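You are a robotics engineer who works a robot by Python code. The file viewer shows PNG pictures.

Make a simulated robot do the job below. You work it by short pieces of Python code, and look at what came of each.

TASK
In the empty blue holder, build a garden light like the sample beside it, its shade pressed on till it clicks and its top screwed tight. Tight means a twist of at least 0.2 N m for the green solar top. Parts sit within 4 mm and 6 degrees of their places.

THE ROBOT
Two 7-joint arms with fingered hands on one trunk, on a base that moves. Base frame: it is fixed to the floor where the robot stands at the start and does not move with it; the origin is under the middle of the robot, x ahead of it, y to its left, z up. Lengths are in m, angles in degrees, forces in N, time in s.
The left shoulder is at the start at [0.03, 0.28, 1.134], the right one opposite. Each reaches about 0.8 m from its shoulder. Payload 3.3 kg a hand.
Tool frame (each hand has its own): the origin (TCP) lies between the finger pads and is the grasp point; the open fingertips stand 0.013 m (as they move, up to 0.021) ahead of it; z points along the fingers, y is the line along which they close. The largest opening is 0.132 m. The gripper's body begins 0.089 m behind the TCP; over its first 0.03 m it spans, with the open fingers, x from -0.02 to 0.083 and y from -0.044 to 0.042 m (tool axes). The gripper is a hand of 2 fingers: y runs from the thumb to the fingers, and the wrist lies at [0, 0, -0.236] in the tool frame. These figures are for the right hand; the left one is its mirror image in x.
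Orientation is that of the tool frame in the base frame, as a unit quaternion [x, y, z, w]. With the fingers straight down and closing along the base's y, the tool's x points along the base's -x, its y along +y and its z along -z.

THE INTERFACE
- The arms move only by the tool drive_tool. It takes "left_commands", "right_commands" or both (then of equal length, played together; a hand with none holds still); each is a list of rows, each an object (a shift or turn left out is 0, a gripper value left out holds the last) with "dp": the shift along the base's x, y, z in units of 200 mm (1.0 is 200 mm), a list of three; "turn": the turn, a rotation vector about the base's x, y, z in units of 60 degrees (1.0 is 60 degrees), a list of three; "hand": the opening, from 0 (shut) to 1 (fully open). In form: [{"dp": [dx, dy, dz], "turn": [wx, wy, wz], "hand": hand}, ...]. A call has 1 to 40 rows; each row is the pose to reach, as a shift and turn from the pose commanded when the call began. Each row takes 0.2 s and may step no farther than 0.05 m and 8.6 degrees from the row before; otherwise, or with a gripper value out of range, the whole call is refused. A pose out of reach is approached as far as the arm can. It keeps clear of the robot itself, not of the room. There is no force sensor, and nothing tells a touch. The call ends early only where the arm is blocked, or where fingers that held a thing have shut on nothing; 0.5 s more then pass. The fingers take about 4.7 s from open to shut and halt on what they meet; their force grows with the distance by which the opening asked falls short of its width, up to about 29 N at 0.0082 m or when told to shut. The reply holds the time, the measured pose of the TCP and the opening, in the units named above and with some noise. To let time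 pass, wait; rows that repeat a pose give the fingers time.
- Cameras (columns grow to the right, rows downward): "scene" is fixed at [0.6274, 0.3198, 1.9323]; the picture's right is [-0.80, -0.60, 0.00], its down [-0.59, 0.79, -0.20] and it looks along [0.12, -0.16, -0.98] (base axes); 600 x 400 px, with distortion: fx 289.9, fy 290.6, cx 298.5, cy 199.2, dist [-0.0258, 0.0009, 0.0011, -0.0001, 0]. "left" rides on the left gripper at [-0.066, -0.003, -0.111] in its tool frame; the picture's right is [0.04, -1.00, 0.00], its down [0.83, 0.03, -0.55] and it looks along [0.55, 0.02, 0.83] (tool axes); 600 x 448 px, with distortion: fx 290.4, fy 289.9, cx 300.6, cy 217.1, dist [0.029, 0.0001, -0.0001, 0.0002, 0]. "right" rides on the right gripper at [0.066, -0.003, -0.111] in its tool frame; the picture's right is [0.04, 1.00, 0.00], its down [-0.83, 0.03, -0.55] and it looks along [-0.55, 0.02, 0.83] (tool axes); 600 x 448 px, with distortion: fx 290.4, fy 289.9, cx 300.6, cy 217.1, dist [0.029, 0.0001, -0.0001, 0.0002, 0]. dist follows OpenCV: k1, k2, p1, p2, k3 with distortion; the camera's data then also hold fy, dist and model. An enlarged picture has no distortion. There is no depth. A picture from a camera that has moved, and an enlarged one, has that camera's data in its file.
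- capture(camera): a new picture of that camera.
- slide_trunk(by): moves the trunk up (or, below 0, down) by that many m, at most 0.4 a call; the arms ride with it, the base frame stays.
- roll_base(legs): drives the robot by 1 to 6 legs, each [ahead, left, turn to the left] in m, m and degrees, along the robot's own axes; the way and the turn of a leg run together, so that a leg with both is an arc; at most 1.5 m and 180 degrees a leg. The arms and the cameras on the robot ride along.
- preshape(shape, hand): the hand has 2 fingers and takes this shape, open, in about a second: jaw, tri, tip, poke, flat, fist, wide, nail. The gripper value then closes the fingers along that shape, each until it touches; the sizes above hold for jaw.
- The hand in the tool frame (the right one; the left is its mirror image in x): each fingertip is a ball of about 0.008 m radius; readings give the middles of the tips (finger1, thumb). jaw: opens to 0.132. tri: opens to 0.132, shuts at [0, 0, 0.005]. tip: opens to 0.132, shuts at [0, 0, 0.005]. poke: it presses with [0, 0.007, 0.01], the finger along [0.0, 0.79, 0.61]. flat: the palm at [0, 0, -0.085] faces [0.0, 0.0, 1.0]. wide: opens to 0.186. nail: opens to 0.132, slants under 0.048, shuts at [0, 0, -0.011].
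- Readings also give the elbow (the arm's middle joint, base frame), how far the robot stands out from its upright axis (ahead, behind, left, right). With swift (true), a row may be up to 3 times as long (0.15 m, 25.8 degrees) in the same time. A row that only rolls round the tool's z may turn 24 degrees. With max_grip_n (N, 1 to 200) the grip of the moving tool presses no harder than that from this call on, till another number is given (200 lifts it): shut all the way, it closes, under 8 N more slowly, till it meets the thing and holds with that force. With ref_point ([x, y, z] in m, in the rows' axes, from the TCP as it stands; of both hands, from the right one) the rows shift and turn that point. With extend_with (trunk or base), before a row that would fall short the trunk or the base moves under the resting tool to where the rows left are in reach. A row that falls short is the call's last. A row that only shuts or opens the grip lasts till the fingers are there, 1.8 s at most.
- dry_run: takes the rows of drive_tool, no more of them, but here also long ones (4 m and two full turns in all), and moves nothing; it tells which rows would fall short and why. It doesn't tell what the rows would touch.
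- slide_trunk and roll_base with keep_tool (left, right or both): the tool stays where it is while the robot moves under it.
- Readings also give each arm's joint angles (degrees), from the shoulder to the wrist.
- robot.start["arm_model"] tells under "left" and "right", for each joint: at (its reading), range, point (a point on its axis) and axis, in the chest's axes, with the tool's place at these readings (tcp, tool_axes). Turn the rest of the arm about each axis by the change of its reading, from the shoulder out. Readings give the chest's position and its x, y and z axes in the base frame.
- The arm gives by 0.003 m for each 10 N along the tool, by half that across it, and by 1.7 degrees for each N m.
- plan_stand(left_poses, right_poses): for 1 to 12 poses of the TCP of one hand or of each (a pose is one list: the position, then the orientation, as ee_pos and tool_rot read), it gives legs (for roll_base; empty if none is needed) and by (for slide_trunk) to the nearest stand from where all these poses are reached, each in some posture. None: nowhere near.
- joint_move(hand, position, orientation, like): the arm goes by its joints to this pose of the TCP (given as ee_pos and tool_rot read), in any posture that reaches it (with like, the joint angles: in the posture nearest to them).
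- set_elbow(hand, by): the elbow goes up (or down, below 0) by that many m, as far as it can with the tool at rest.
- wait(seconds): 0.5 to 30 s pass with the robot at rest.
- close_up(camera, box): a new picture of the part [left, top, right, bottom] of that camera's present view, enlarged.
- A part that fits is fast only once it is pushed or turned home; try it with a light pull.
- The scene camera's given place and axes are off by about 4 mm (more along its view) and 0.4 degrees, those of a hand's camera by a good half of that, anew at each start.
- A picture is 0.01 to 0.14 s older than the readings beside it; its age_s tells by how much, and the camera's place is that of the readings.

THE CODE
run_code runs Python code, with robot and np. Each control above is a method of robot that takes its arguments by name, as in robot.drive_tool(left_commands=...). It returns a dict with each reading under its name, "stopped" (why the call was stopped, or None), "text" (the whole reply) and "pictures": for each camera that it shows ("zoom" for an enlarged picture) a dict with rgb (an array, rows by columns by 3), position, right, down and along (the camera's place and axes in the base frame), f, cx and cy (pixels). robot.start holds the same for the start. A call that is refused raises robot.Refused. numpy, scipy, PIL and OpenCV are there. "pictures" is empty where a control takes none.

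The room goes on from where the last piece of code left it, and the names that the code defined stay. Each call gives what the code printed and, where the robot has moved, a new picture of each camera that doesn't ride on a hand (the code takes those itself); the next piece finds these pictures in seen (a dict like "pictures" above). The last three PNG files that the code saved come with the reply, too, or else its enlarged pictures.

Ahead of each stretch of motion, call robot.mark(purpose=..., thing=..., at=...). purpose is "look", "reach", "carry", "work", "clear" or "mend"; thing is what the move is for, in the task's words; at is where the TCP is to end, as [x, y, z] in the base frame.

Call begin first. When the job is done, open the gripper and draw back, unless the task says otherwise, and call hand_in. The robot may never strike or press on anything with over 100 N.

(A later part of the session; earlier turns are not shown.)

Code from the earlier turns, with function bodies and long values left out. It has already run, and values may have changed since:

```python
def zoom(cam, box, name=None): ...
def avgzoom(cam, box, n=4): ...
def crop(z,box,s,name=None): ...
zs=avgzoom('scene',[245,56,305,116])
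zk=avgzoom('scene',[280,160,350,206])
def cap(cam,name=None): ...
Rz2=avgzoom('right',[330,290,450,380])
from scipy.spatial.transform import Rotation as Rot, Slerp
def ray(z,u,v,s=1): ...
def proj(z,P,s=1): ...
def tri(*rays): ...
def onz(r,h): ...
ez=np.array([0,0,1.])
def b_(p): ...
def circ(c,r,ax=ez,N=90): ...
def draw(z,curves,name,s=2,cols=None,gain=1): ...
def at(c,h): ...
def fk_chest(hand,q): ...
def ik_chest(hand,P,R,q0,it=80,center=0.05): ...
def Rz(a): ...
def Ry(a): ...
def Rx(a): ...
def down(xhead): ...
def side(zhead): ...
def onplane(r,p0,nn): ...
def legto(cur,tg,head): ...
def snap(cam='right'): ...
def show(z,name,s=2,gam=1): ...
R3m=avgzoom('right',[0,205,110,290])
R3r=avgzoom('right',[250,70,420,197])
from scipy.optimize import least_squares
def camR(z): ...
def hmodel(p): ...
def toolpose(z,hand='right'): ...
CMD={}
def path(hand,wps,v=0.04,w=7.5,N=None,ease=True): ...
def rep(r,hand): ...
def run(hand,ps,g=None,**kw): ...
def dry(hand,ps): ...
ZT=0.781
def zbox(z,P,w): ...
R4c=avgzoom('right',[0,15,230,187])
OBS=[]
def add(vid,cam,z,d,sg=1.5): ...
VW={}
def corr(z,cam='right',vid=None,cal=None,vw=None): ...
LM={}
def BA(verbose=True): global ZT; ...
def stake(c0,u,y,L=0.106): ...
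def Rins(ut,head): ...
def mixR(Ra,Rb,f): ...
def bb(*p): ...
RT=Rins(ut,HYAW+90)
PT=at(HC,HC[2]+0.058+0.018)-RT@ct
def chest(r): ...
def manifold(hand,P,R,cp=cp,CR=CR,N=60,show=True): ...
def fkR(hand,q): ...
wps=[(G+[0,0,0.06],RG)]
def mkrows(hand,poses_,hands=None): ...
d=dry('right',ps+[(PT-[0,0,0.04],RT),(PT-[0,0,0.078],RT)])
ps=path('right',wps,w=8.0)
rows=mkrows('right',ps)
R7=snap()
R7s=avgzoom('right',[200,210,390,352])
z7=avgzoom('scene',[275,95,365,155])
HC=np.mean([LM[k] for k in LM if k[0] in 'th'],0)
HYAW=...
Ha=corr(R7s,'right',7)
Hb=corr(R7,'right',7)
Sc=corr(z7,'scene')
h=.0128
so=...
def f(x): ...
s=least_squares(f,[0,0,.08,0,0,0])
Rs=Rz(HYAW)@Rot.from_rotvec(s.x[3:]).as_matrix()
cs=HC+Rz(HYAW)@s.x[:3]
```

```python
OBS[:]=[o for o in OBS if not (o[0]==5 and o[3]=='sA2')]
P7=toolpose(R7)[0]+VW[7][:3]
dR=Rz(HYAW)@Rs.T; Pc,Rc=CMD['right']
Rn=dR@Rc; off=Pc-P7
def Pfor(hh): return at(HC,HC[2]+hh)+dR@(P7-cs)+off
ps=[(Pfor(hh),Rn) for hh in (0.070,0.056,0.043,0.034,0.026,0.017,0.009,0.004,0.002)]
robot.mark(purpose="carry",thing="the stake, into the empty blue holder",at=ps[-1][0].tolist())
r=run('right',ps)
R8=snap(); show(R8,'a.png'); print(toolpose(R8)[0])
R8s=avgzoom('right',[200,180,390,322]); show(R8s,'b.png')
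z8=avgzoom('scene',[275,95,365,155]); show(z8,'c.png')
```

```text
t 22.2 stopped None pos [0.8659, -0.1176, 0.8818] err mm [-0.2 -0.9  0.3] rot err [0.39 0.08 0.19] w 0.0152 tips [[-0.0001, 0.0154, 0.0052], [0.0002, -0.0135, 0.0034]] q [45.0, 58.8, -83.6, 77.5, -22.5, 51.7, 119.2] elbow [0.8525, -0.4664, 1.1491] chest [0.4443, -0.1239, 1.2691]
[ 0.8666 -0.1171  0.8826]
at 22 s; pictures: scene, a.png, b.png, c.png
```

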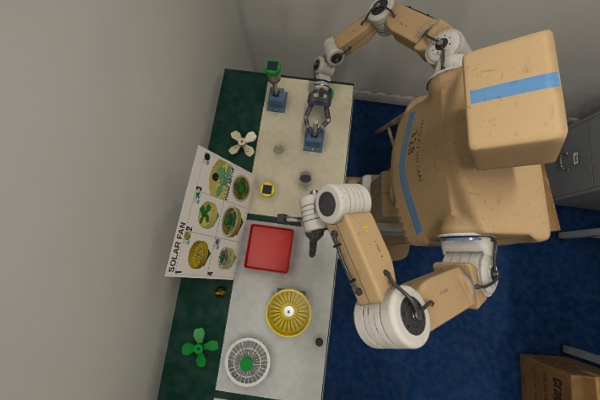

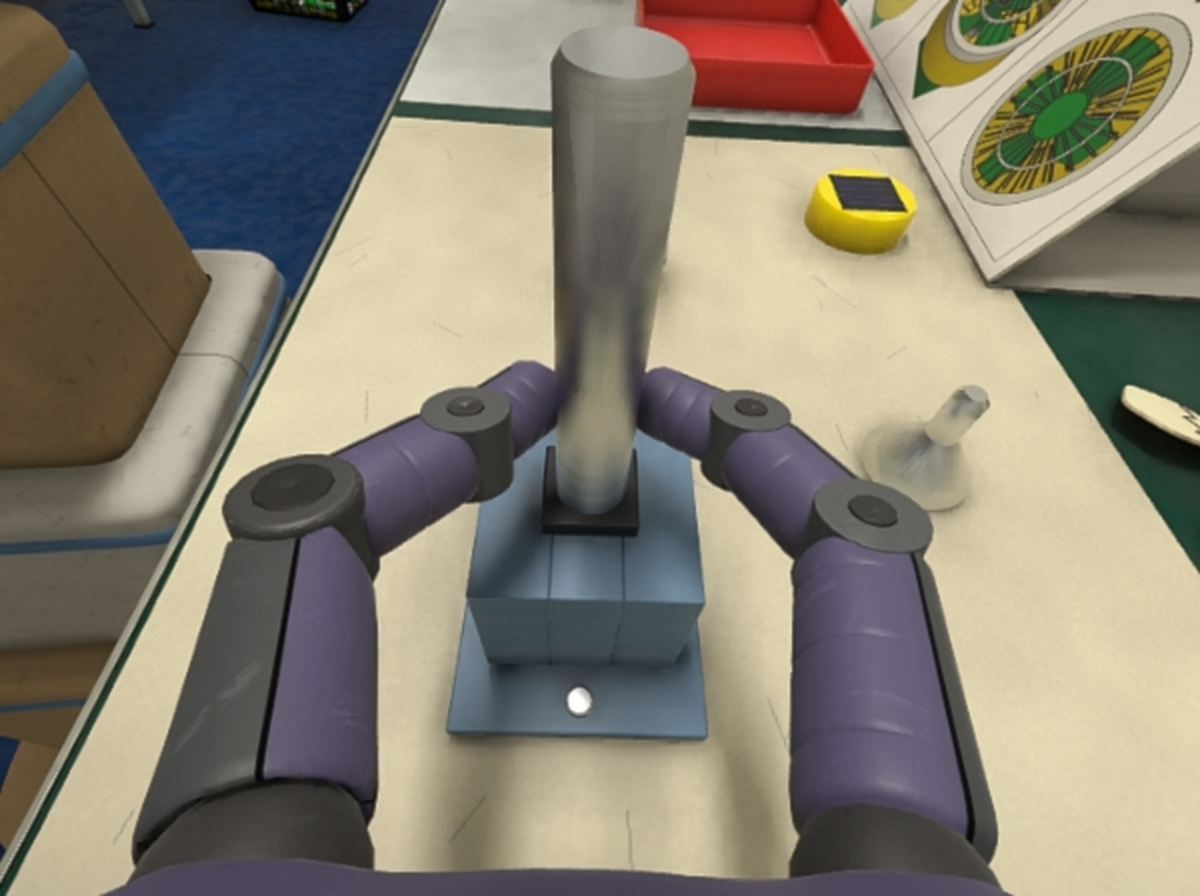

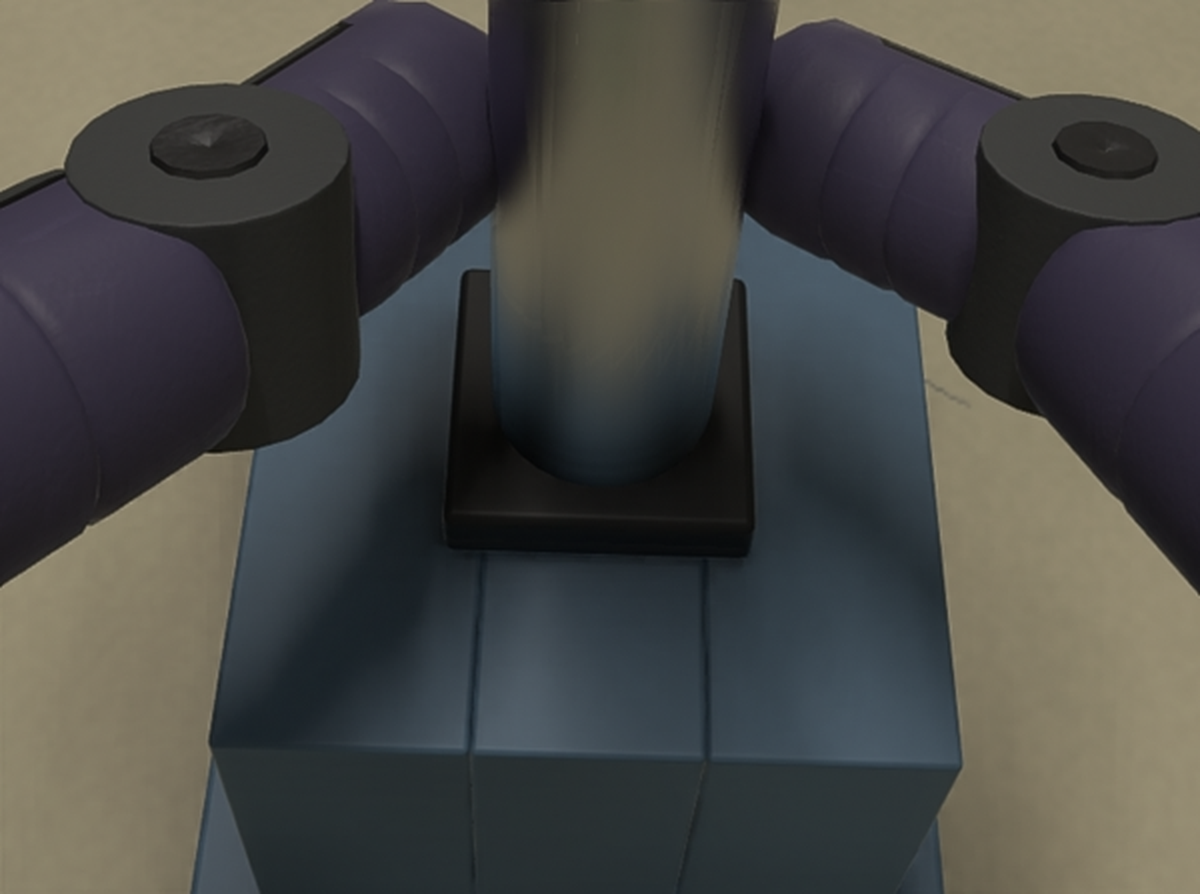

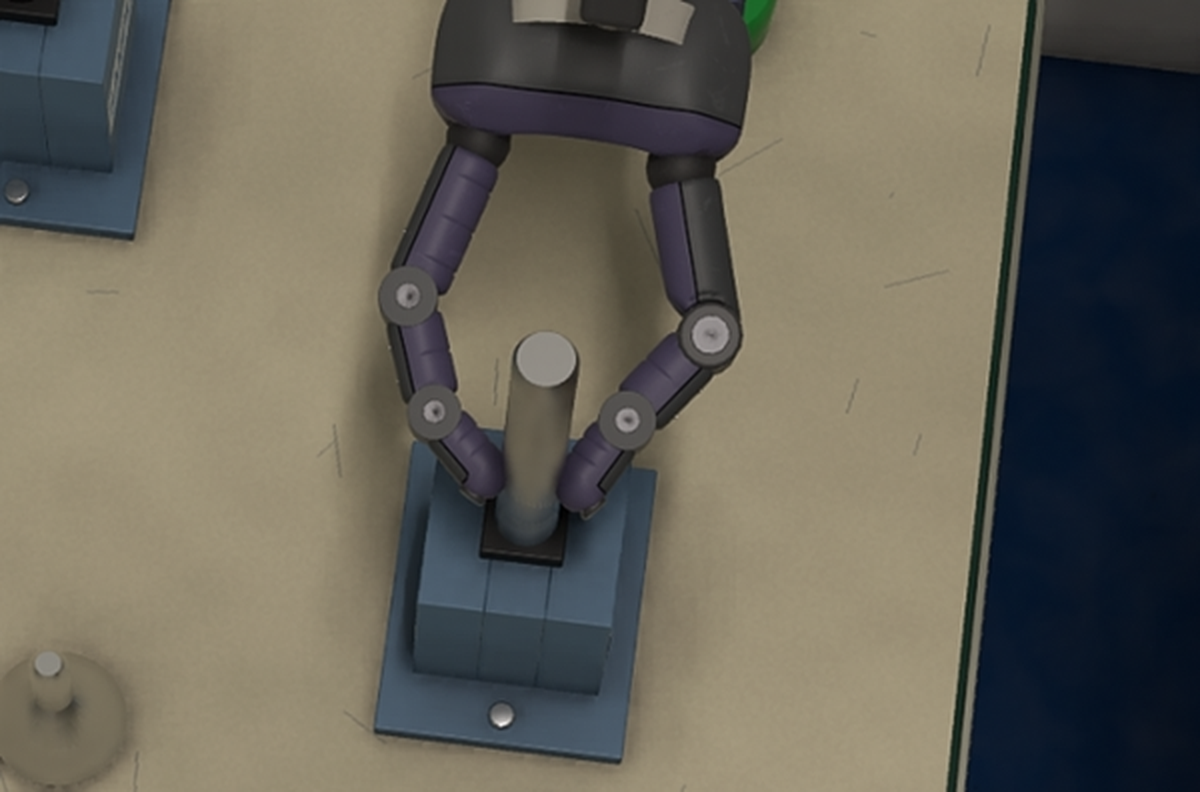

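```python
add(8,'right',R8s,{'tFR':(209,745),'tBR':(963,769),'sG2':(971,405)},2)
BA()
HC=np.mean([LM[k] for k in LM if k[0] in 'th'],0); print(HC)
print('tube top',tri(ray(corr(R8,'right',8),621,53,2),ray(corr(z8,'scene'),546,359,2)))
def cres(z,pts,c,r,s=2,ax=ez):
    return np.array([np.linalg.norm(onplane(ray(z,u,v,s),c,ax)-c)-r for u,v in pts])
A4=corr(R4c,'right',4); A3=corr(R3r,'right',3); AS=corr(zk,'scene')
def f(x):
    rim=np.array([x[0],x[1],x[2]]); fl=np.array([x[0],x[1],x[3]])
    return np.r_[cres(A4,[(111,515),(284,405),(620,864),(768,750),(450,440),(200,677)],rim,x[4]),cres(A4,[(156,522),(300,440),(610,845),(734,750)],rim,x[5]),cres(A4,[(400,240),(560,112),(765,562),(913,440),(500,447)],fl,x[4]),
      cres(A3,[(791,280),(970,100),(1105,235),(925,422)],rim,x[4]),cres(AS,[(324,290),(438,179),(552,290),(436,400)],rim,x[4])*.5]*1e3
s=least_squares(f,[.789,.057,.85,.8,.026,.023]); print(s.x,s.fun.round(1)); SH=s.x.copy()
A0=corr(Rz2,'right',0)
draw(A0,[circ(at(SH,ZT),.014),circ(at(SH,SH[3]),SH[4]),circ(at(SH,SH[3]-.003),SH[4])],'a.png',gain=1.5)
sc=np.mean([onz(ray(corr(zs,'scene'),u_,v_,2),HC[2]) for u_,v_ in [(540,408),(723,430),(700,598),(512,573)]],0); print('sample',sc,tri(ray(corr(zs,'scene'),568,129,2),(sc,ez)))
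Am=corr(R3m,'right',3)
def f(x): return np.r_[cres(Am,[(339,270),(410,178),(530,163),(660,192),(790,275)],np.array(x[:3]),SH[4])*1e3,(x[:2]-sc[:2])*1e3]
s=least_squares(f,at(sc,.955)); print(s.x,s.fun)
draw(Am,[circ(s.x,SH[4]),circ(at(s.x,1.0248),.0285),circ(at(s.x,1.0),.0285)],'b.png',gain=1.5)
```

```text
cost 25.202034522277916 311 ZT 0.7809677629777378 +- 0.0007520850657971745
right [ 1.6 -0.8 -0.6] [ 0.1   0.16 -0.24] sd [0.4 0.5 1. ] [0.09 0.09 0.11]
left [ 0. -0.  0.] [ 0. -0. -0.] sd [2.5 2.5 4. ] [0.3 0.3 0.3]
scene [ 1.2 -0.8  2. ] [0.3  0.11 0.17] sd [3.  2.9 2.5] [0.15 0.15 0.11]
0 [ 0.4  0.4 -0.1] [0.03 0.02 0.02]
2 [-1.   0.1 -0.1] [-0.01  0.03  0.06]
3 [ 0.4 -0.9  0.8] [ 0.   -0.02 -0.07]
4 [ 0.4 -0.1 -0.5] [-0.02 -0.02  0.01]
5 [-0.3  0.3  0.4] [0.01 0.01 0.  ]
7 [ 0.3 -0.5  0. ] [-0.01 -0.01  0.03]
8 [-0.3  0.6 -0.5] [-0.03  0.    0.  ]
[('tip', 'right', array([-2. , -0.6])), ('tip', 'right', array([ 4.2, -1.1]))]
[ 0.866  -0.1149  0.8426]
tube top (array([ 0.8658, -0.1146,  0.9519]), [0.0005, 0.0005])
[0.7898 0.0502 0.8511 0.7999 0.0259 0.023 ] [ 0.1 -0.1  0.1 -0.   0.  -0.3  0.  -0.2  0.2 -0.1 -0.2  0.3 -0.4  0.2  0.6  0.2 -0.  -0.1 -0.1 -0.1 -0.2 -0.1  0.2]
sample [ 1.0997 -0.1675  0.8426] (array([ 1.0998, -0.1674,  1.0237]), [0.0002, 0.0002])
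[ 1.0997 -0.1673  0.9567] [-0.0559 -0.1705 -0.2024  0.3261 -0.1722  0.0811  0.2076]
at 22 s; pictures: a.png, b.png
```

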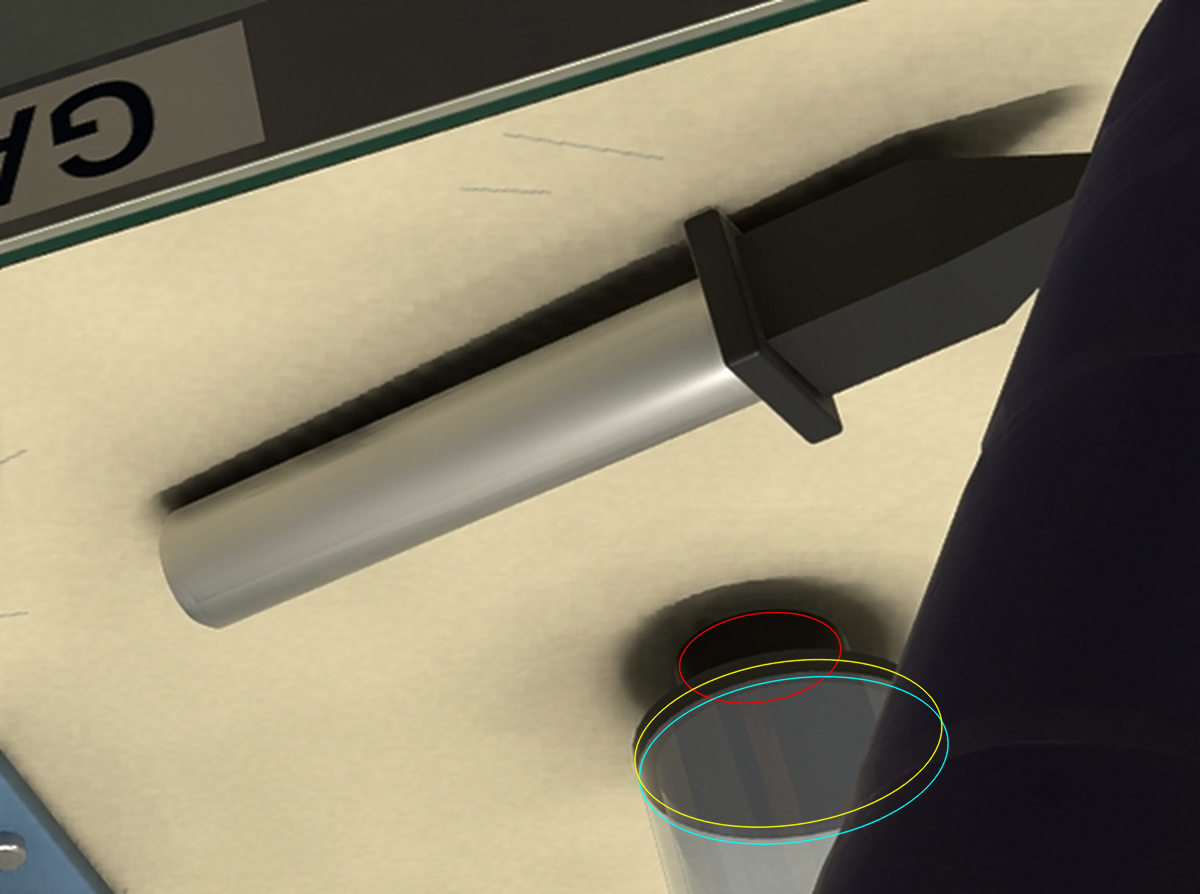

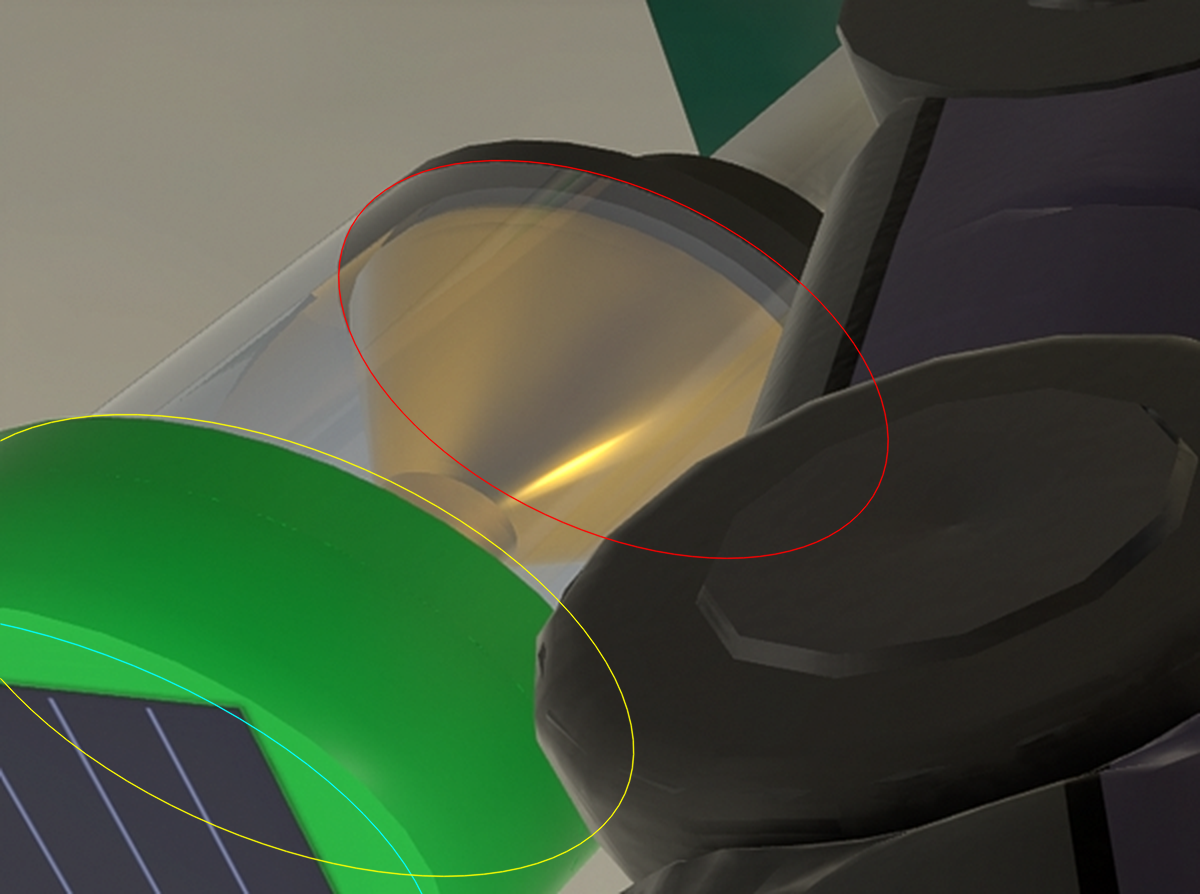

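```python
r8=r; cp,CR=chest(r)
Pc,Rc=CMD['right']
RS=down(HYAW-90)@Ry(-15)
TIPC=np.array([0,0.0,0.005])
GS=at(SH,0.822)-RS@TIPC; PRES=GS+[0,0,0.065]
qa=np.array([50,67,-80,91,-24,50,127.]); qb=ik_chest('right',CR.T@(PRES-cp),CR.T@RS,[88,16,-118,100,-42,-8,0],center=0)[0]; print(qb)
wps=[(Pc+[0,0,0.065],Rc)]
for f_,P in [(0.12,bb(0.70,-0.52,0.992)),(0.3,bb(0.70,-0.495,1.005)),(0.5,bb(0.703,-0.445,0.995)),(0.75,bb(0.71,-0.38,0.955))]:
    wps.append((P,fkR('right',qa+(qb-qa)*f_)))
wps.append((PRES,RS))
ps=[(Pc,Rc)]+path('right',wps,w=8.0)
dry('right',ps+[(GS,RS),(GS+[0,0,.19],RS),(at(HC,1.02),RS),(at(HC,.97),RS)])
def handpts(P,R,w,hand='right'):
    sx=1 if hand=='right' else -1; pts=[]
    for sg in (1,-1):
        ch=np.array([[0,sg*(w/2+.008),.005],[0,sg*(w/2*.78+.025),-.016],[0,sg*(.046+w*.24),-.045],[0,sg*.032,-.09]])
        for i in range(3): pts+=[np.r_[ch[i]+(ch[i+1]-ch[i])*k,.011] for k in (0,.33,.66)]
    pts+=[[sx*.066,0,-.111,.022],[0,.025,-.11,.025],[0,-.025,-.11,.025],[0,0,-.16,.04],[0,0,-.236,.055]]
    pts=np.array(pts); return P+pts[:,:3]@R.T,pts[:,3]
def clr(ps,w,c,rad,top,hand='right'):
    out=[]
    for P,R in ps:
        q,rr=handpts(P,R,w,hand); d=np.hypot(np.maximum(np.linalg.norm(q[:,:2]-c[:2],axis=1)-rad,0),np.maximum(q[:,2]-top,0))-rr; out.append(int(d.min()*1000))
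    return out
print(clr(ps,.072,HC,.0095,.952)); print(clr(ps,.072,sc,.03,1.025)); print(clr(ps+[(GS,RS)],.072,SH,.026,.851))
```

```text
[  94.039     9.2366 -116.948    89.661   -48.6983    4.4715   -2.8639]
31 rows: every row is in reach
right fingertips at the last pose, as now bent (base frame): [[0.852, -0.121, 0.964], [0.878, -0.107, 0.965]]
[22, 22, 22, 26, 32, 33, 31, 28, 24, 19, 14, 9, 6, 8, 13, 25, 39, 54, 67, 62, 58, 56, 56, 56, 58, 61, 62]
[109, 109, 109, 103, 100, 95, 90, 87, 85, 82, 83, 86, 91, 99, 107, 118, 130, 142, 156, 169, 184, 198, 212, 226, 239, 243, 245]
[146, 152, 168, 183, 196, 200, 198, 193, 186, 178, 168, 157, 145, 135, 124, 112, 101, 90, 80, 72, 64, 57, 50, 43, 36, 31, 29, 6]
at 22 s; pictures: scene
```

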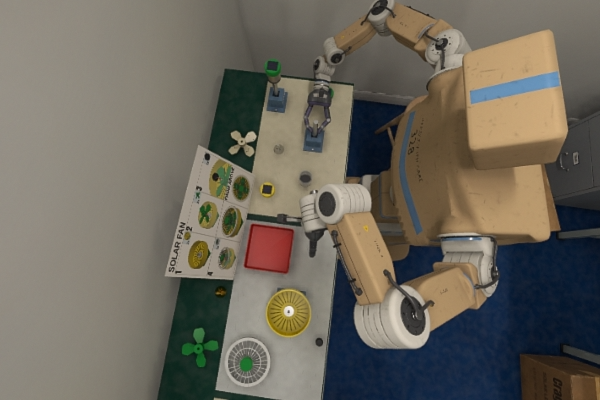

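```python
wps=[(Pc+[0,0,0.065],Rc)]
for f_,P in [(0.12,bb(0.70,-0.52,1.005)),(0.3,bb(0.70,-0.495,1.03)),(0.5,bb(0.703,-0.445,1.022)),(0.75,bb(0.71,-0.38,0.968))]:
    wps.append((P,fkR('right',qa+(qb-qa)*f_)))
wps.append((PRES,RS))
ps=[(Pc,Rc)]+path('right',wps,w=8.0)
print(clr(ps,.074,HC,.0095,.952))
rows=mkrows('right',ps); print(np.round(np.linalg.norm(np.diff([x['turn'] for x in rows],axis=0),axis=1)*60,1).max())
d=dry('right',ps)
if 'every row is in reach' in d['text']:
    robot.mark(purpose="clear",thing="the stake in the blue holder",at=Pc.tolist())
    r=run('right',ps[:1],0.27)
    R9=snap(); z9=avgzoom('scene',[275,95,365,155]); show(z9,'c.png')
    robot.mark(purpose="reach",thing="the shade",at=GS.tolist())
    r=run('right',ps[1:],0.55)
    R10=snap(); print(toolpose(R10)[0]); draw(corr(R10),[circ(at(SH,SH[2]),SH[4]),circ(at(SH,SH[3]),SH[4])],'a.png')
```

```text
[23, 23, 23, 28, 39, 44, 47, 47, 44, 40, 36, 33, 31, 32, 34, 39, 47, 59, 72, 73, 67, 63, 60, 59, 60, 61, 62]
8.1
27 rows: every row is in reach
right fingertips at the last pose, as now bent (base frame): [[0.777, 0.043, 0.886], [0.802, 0.057, 0.887]]
t 23.3 stopped None pos [0.8661, -0.1174, 0.8802] err mm [ 0.  -0.7 -1.3] rot err [0.26 0.16 0.17] w 0.0364 tips [[0.0001, 0.0258, 0.0049], [0.0006, -0.0254, 0.0038]] q [44.9, 58.7, -83.7, 77.5, -22.5, 51.5, 119.2] elbow [0.8525, -0.4664, 1.1491] chest [0.4444, -0.1238, 1.269]
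t 29.0 stopped None pos [0.7896, 0.0503, 0.8912] err mm [-0.8  1.2 -0.6] rot err [-0.26 -0.17 -0.  ] w 0.072 tips [[0.0003, 0.0443, 0.0052], [-0.0001, -0.0448, 0.0049]] q [96.8, 8.3, -120.5, 91.9, -45.5, 5.1, 0.3] elbow [0.8649, -0.1947, 1.2852] chest [0.4442, -0.1211, 1.2674]
[0.7908 0.0497 0.8922]
at 29 s; pictures: scene, c.png, a.png
```

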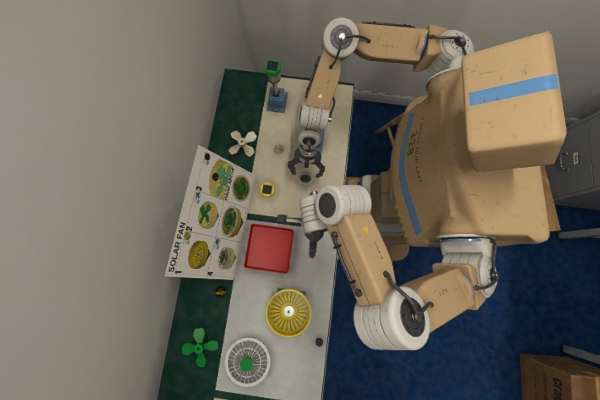

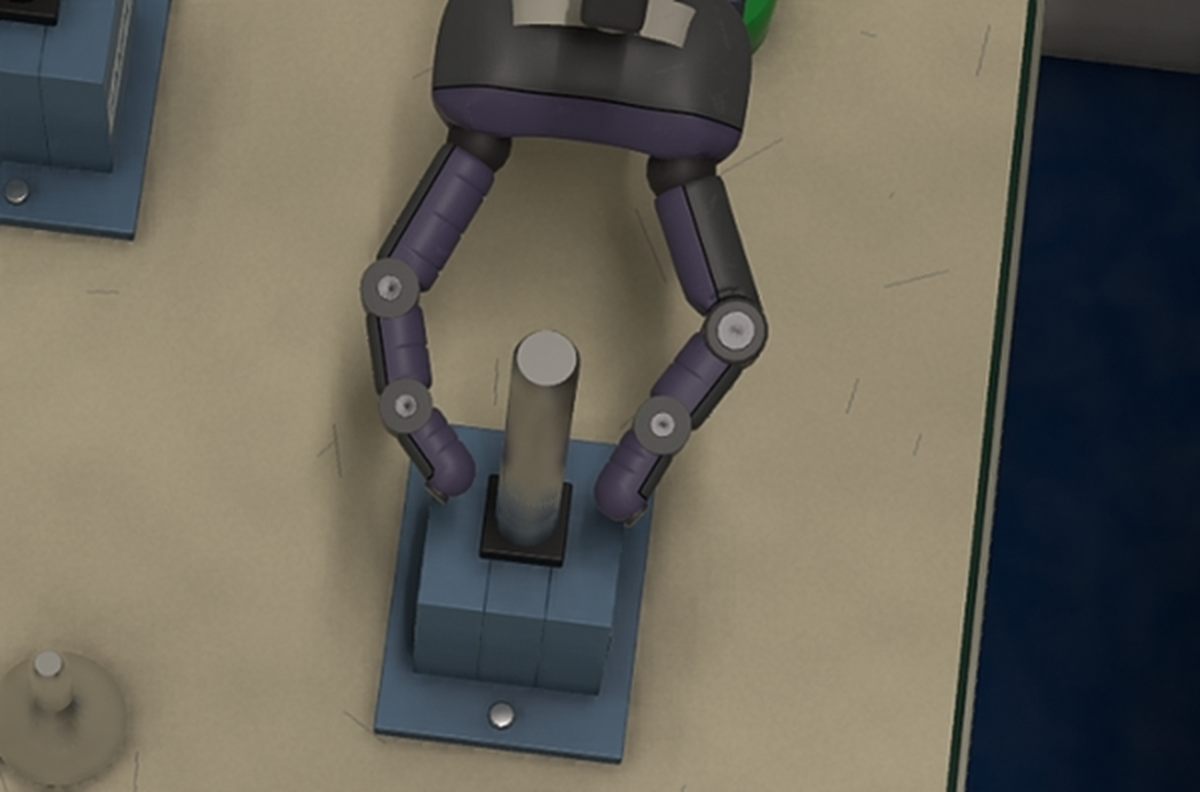

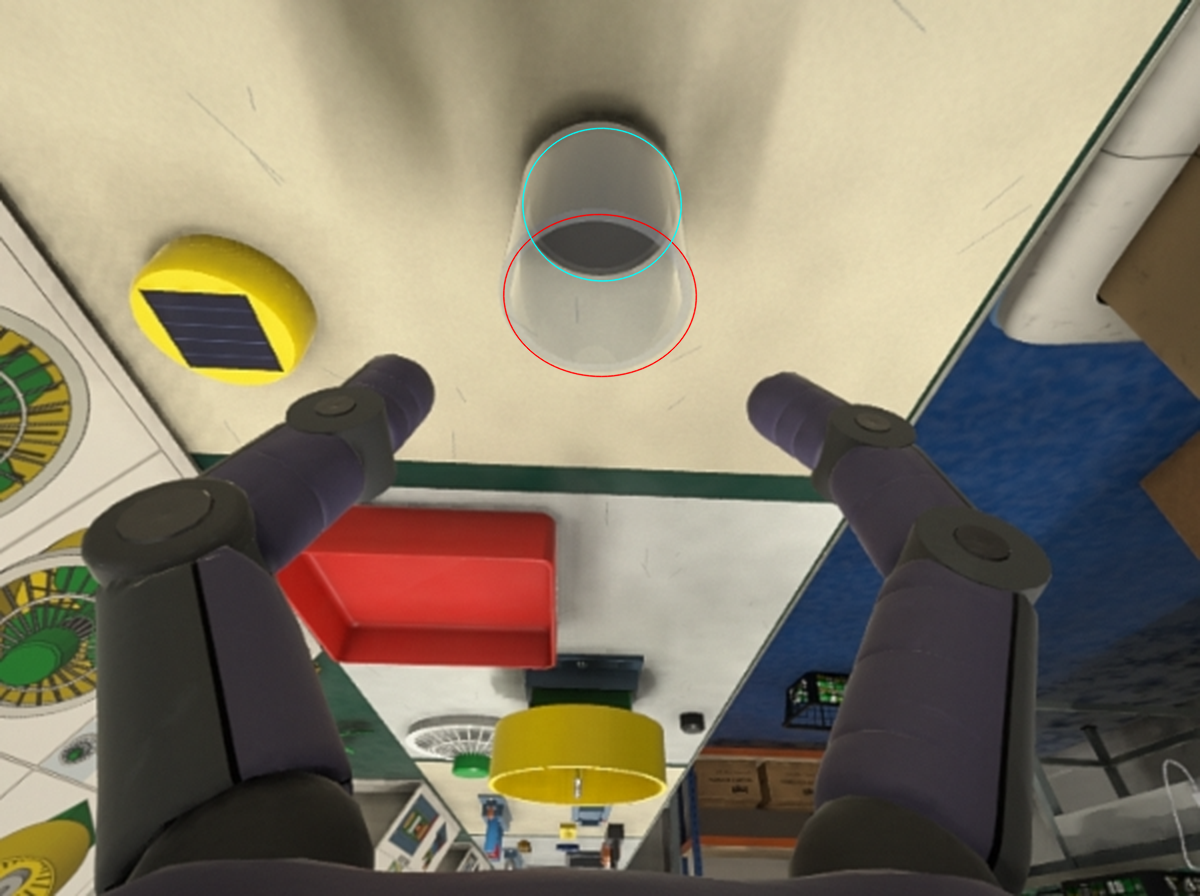

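```python
R10s=avgzoom('right',[200,50,400,199]); show(R10s,'a.png')
add(10,'right',R10,{'sA1':(1024,176),'sA2':(985,208),'sB1':(1032,205),'sB2':(964,250),'sC1':(701,346)},1.5)
print({k:proj(corr(R10),LM[k],2)[0].round() for k in ('sA1','sA2','sB1','sB2','sC1','sE2')})
```

```text
{'sA1': array([1023.,  179.]), 'sA2': array([983., 213.]), 'sB1': array([1032.,  208.]), 'sB2': array([957., 257.]), 'sC1': array([703., 349.]), 'sE2': array([580., 326.])}
at 29 s; pictures: a.png
```

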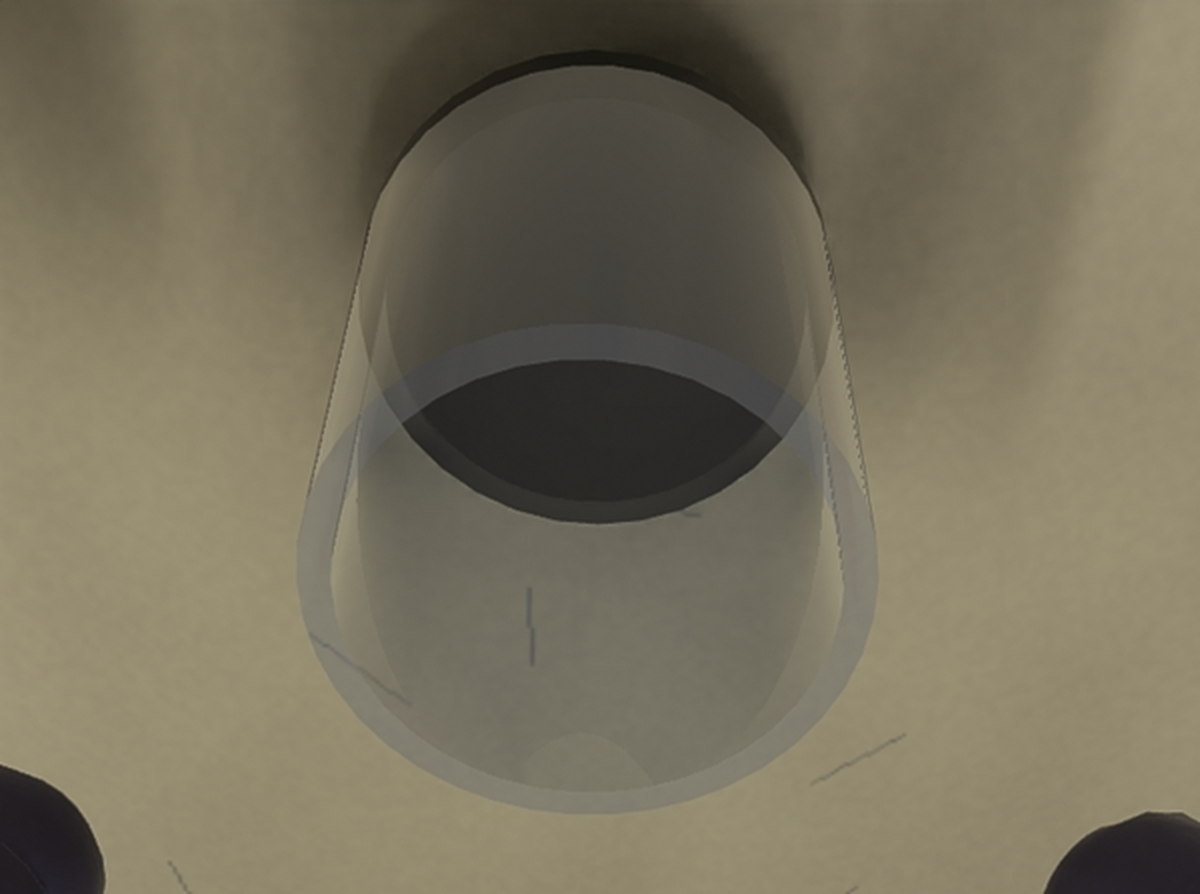

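```python
OBS[:]=[o for o in OBS if not (o[0]==10 and o[3] in ('sB2','sC1'))]
add(10,'right',R10s,{'sC1':(906,734),'sC2':(810,784),'sE2':(532,667),'sD1':(701,516)},2.5)
BA()
HC=np.mean([LM[k] for k in LM if k[0] in 'th'],0); print(HC)
A4=corr(R4c,'right',4); A3=corr(R3r,'right',3); AS=corr(zk,'scene'); A10=corr(R10s,'right',10)
def f(x):
    rim=np.array([x[0],x[1],x[2]]); fl=np.array([x[0],x[1],x[3]])
    return np.r_[cres(A4,[(111,515),(284,405),(620,864),(768,750),(450,440),(200,677)],rim,x[4]),cres(A4,[(156,522),(300,440),(610,845),(734,750)],rim,x[5]),cres(A4,[(400,240),(560,112),(765,562),(913,440),(500,447)],fl,x[4]),
      cres(A10,[(297,565),(588,323),(879,570),(590,814)],rim,x[4]),cres(A10,[(596,65),(598,524),(358,290),(834,295)],fl,x[4]),
      cres(A3,[(791,280),(970,100),(1105,235),(925,422)],rim,x[4]),cres(AS,[(324,290),(438,179),(552,290),(436,400)],rim,x[4])*.5]*1e3
s=least_squares(f,SH); print(s.x,s.fun.round(1)); SH=s.x.copy()
P10=toolpose(R10)[0]+VW[10][:3]; off=CMD['right'][0]-P10; print(P10,off)
GS=at(SH,0.822)-RS@np.array([0,0.0003,0.005])+off
r=run('right',path('right',[(GS,RS)],v=0.03),0.51)
R11=snap(); print(toolpose(R11)[0]); R11s=avgzoom('right',[140,100,460,339]); draw(corr(R11s),[circ(at(SH,SH[2]),SH[4]),circ(at(SH,SH[3]),SH[4]),circ(at(SH,.822),SH[4])],'a.png'); show(R11s,'b.png')
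```

```text
cost 27.832529200206015 331 ZT 0.7809895778747397 +- 0.0007437880952063218
right [ 1.6 -0.8 -0.4] [ 0.08  0.15 -0.23] sd [0.4 0.5 1. ] [0.09 0.09 0.11]
left [-0. -0.  0.] [ 0. -0. -0.] sd [2.5 2.5 4. ] [0.3 0.3 0.3]
scene [ 1.  -1.2  2.4] [0.29 0.11 0.18] sd [3.  2.9 2.5] [0.14 0.15 0.11]
0 [ 0.5  0.5 -0.1] [0.03 0.02 0.03]
10 [-0.9  0.5 -0.3] [0.02 0.02 0.01]
2 [-1.1  0.1 -0. ] [-0.01  0.03  0.06]
3 [ 0.4 -1.1  0.9] [-0.   -0.02 -0.08]
4 [ 0.7 -0.3 -0.5] [-0.02 -0.02 -0.  ]
5 [-0.1  0.3  0.3] [ 0.01  0.01 -0.  ]
7 [ 0.4 -0.6  0.2] [-0.01 -0.01  0.02]
8 [-0.2  0.5 -0.4] [-0.03  0.   -0.  ]
[('tip', 'right', array([-1.9, -1.5])), ('tip', 'right', array([ 2.9, -2. ]))]
[ 0.8661 -0.1149  0.8427]
[0.7901 0.0502 0.851  0.7996 0.0259 0.023 ] [ 0.  -0.2  0.2  0.  -0.  -0.3 -0.  -0.2  0.3 -0.  -0.2  0.2 -0.2  0.2  0.7  0.1  0.  -0.1 -0.2  0.3 -0.4  0.  -0.1  0.1 -0.  -0.1 -0.1 -0.1 -0.2
 -0.1  0.2]
[0.79   0.0502 0.892 ] [ 0.0005 -0.0011 -0.0001]
t 30.8 stopped None pos [0.7913, 0.049, 0.8269] err mm [-0.1  0.9  0.2] rot err [-0.22 -0.04 -0.25] w 0.0669 tips [[0.0003, 0.0424, 0.0051], [0.0004, -0.0419, 0.0049]] q [88.5, 5.6, -125.9, 83.7, -39.1, 2.7, -4.4] elbow [0.8597, -0.1835, 1.2424] chest [0.4442, -0.1211, 1.2677]
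[0.7913 0.0472 0.8269]
at 31 s; pictures: scene, a.png, b.png
```

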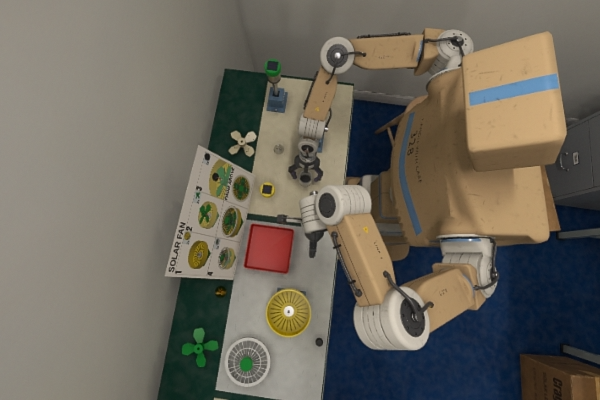

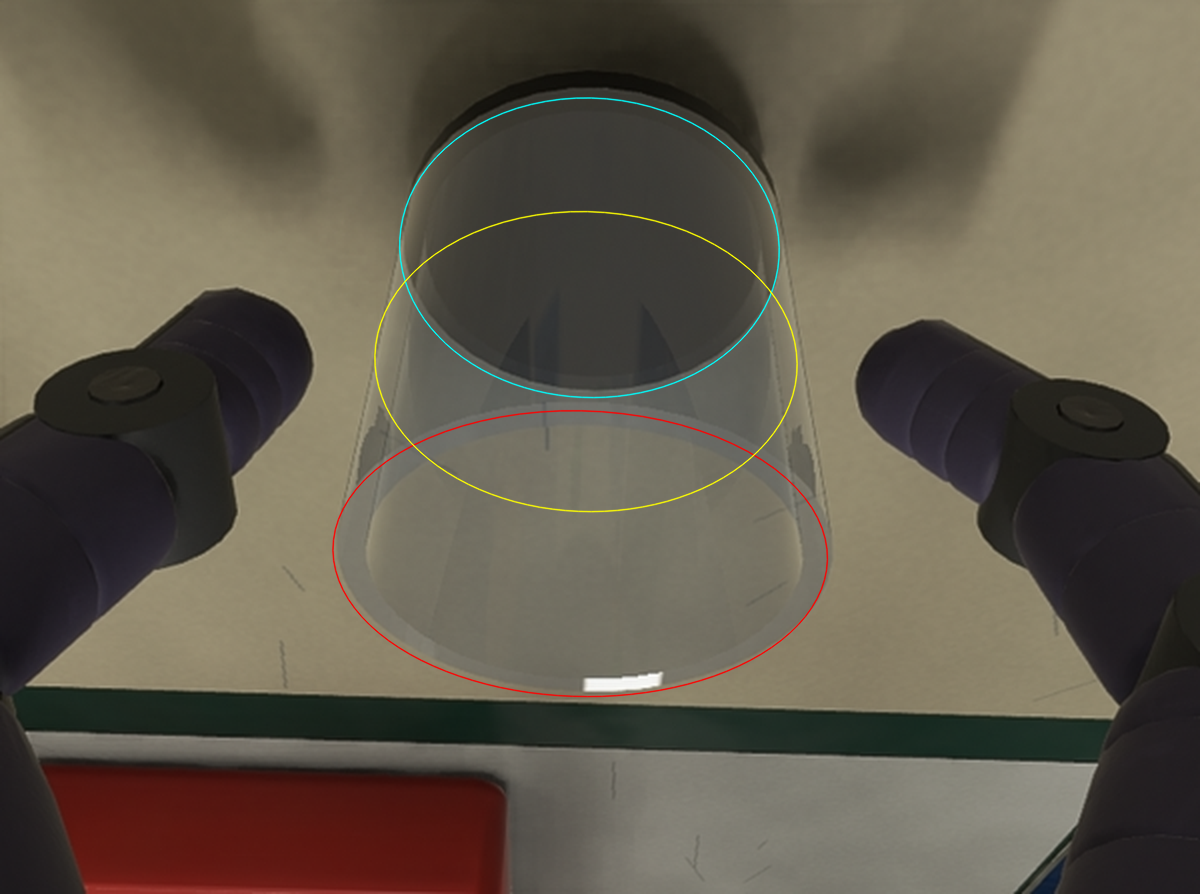

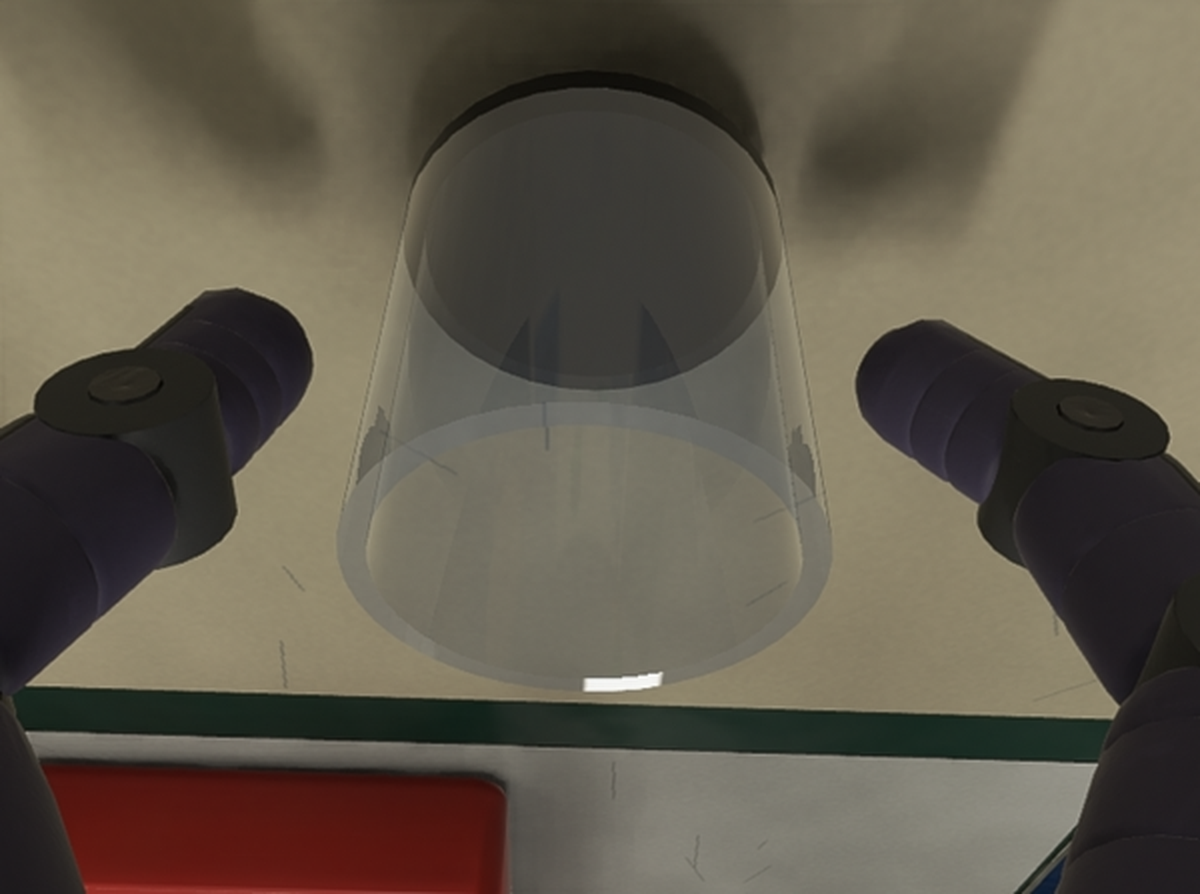

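```python
r=run('right',[tuple(CMD['right'])],0.0,max_grip_n=26)
R12=snap(); R12s=avgzoom('right',[140,100,460,339]); show(R12s,'a.png')
TT=at(HC,0.9517)
if 0.044<r['right_gripper_width']<0.056:
    HOV=GS+(TT+[0,0,0.02]-at(SH,ZT))
    ps=path('right',[(GS+[0,0,0.07],RS),(GS*.8+HOV*.2+[0,0,0.125],RS),(GS*.3+HOV*.7+[0,0,0.072],RS),(HOV,RS)],v=0.035)
    print([b_(P-GS+at(SH,ZT)).round(3).tolist() for P,R in ps])
    robot.mark(purpose="carry",thing="the shade, onto the stake",at=(HOV-[0,0,0.03]).tolist())
    r=run('right',ps)
    R13=snap(); show(R13,'b.png'); print(toolpose(R13)[0]); R13s=avgzoom('right',[140,100,460,339]); show(R13s,'c.png')
```

```text
t 32.3 stopped None pos [0.7914, 0.049, 0.8269] err mm [-0.   0.9  0.2] rot err [-0.22 -0.04 -0.25] w 0.0452 tips [[0.0001, 0.0309, 0.0044], [0.0002, -0.0303, 0.0038]] q [88.5, 5.6, -125.9, 83.7, -39.1, 2.7, -4.4] elbow [0.8597, -0.1835, 1.2424] chest [0.4442, -0.1211, 1.2677]
[[0.716, -0.338, 0.8], [0.716, -0.338, 0.834], [0.716, -0.339, 0.868], [0.715, -0.349, 0.901], [0.714, -0.364, 0.931], [0.712, -0.387, 0.956], [0.71, -0.416, 0.974], [0.708, -0.449, 0.985], [0.705, -0.482, 0.985], [0.704, -0.508, 0.977], [0.703, -0.519, 0.972]]
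t 35.7 stopped None pos [0.8678, -0.1166, 1.0165] err mm [ 0.3  0.3 -0.9] rot err [-0.22 -0.04 -0.25] w 0.0451 tips [[0.0001, 0.0309, 0.0044], [0.0002, -0.0303, 0.0038]] q [120.8, 45.0, -121.9, 118.7, -56.6, 16.8, -10.2] elbow [0.8883, -0.3861, 1.3673] chest [0.4444, -0.1226, 1.2673]
[ 0.8685 -0.1174  1.0171]
at 36 s; pictures: scene, a.png, b.png, c.png
```

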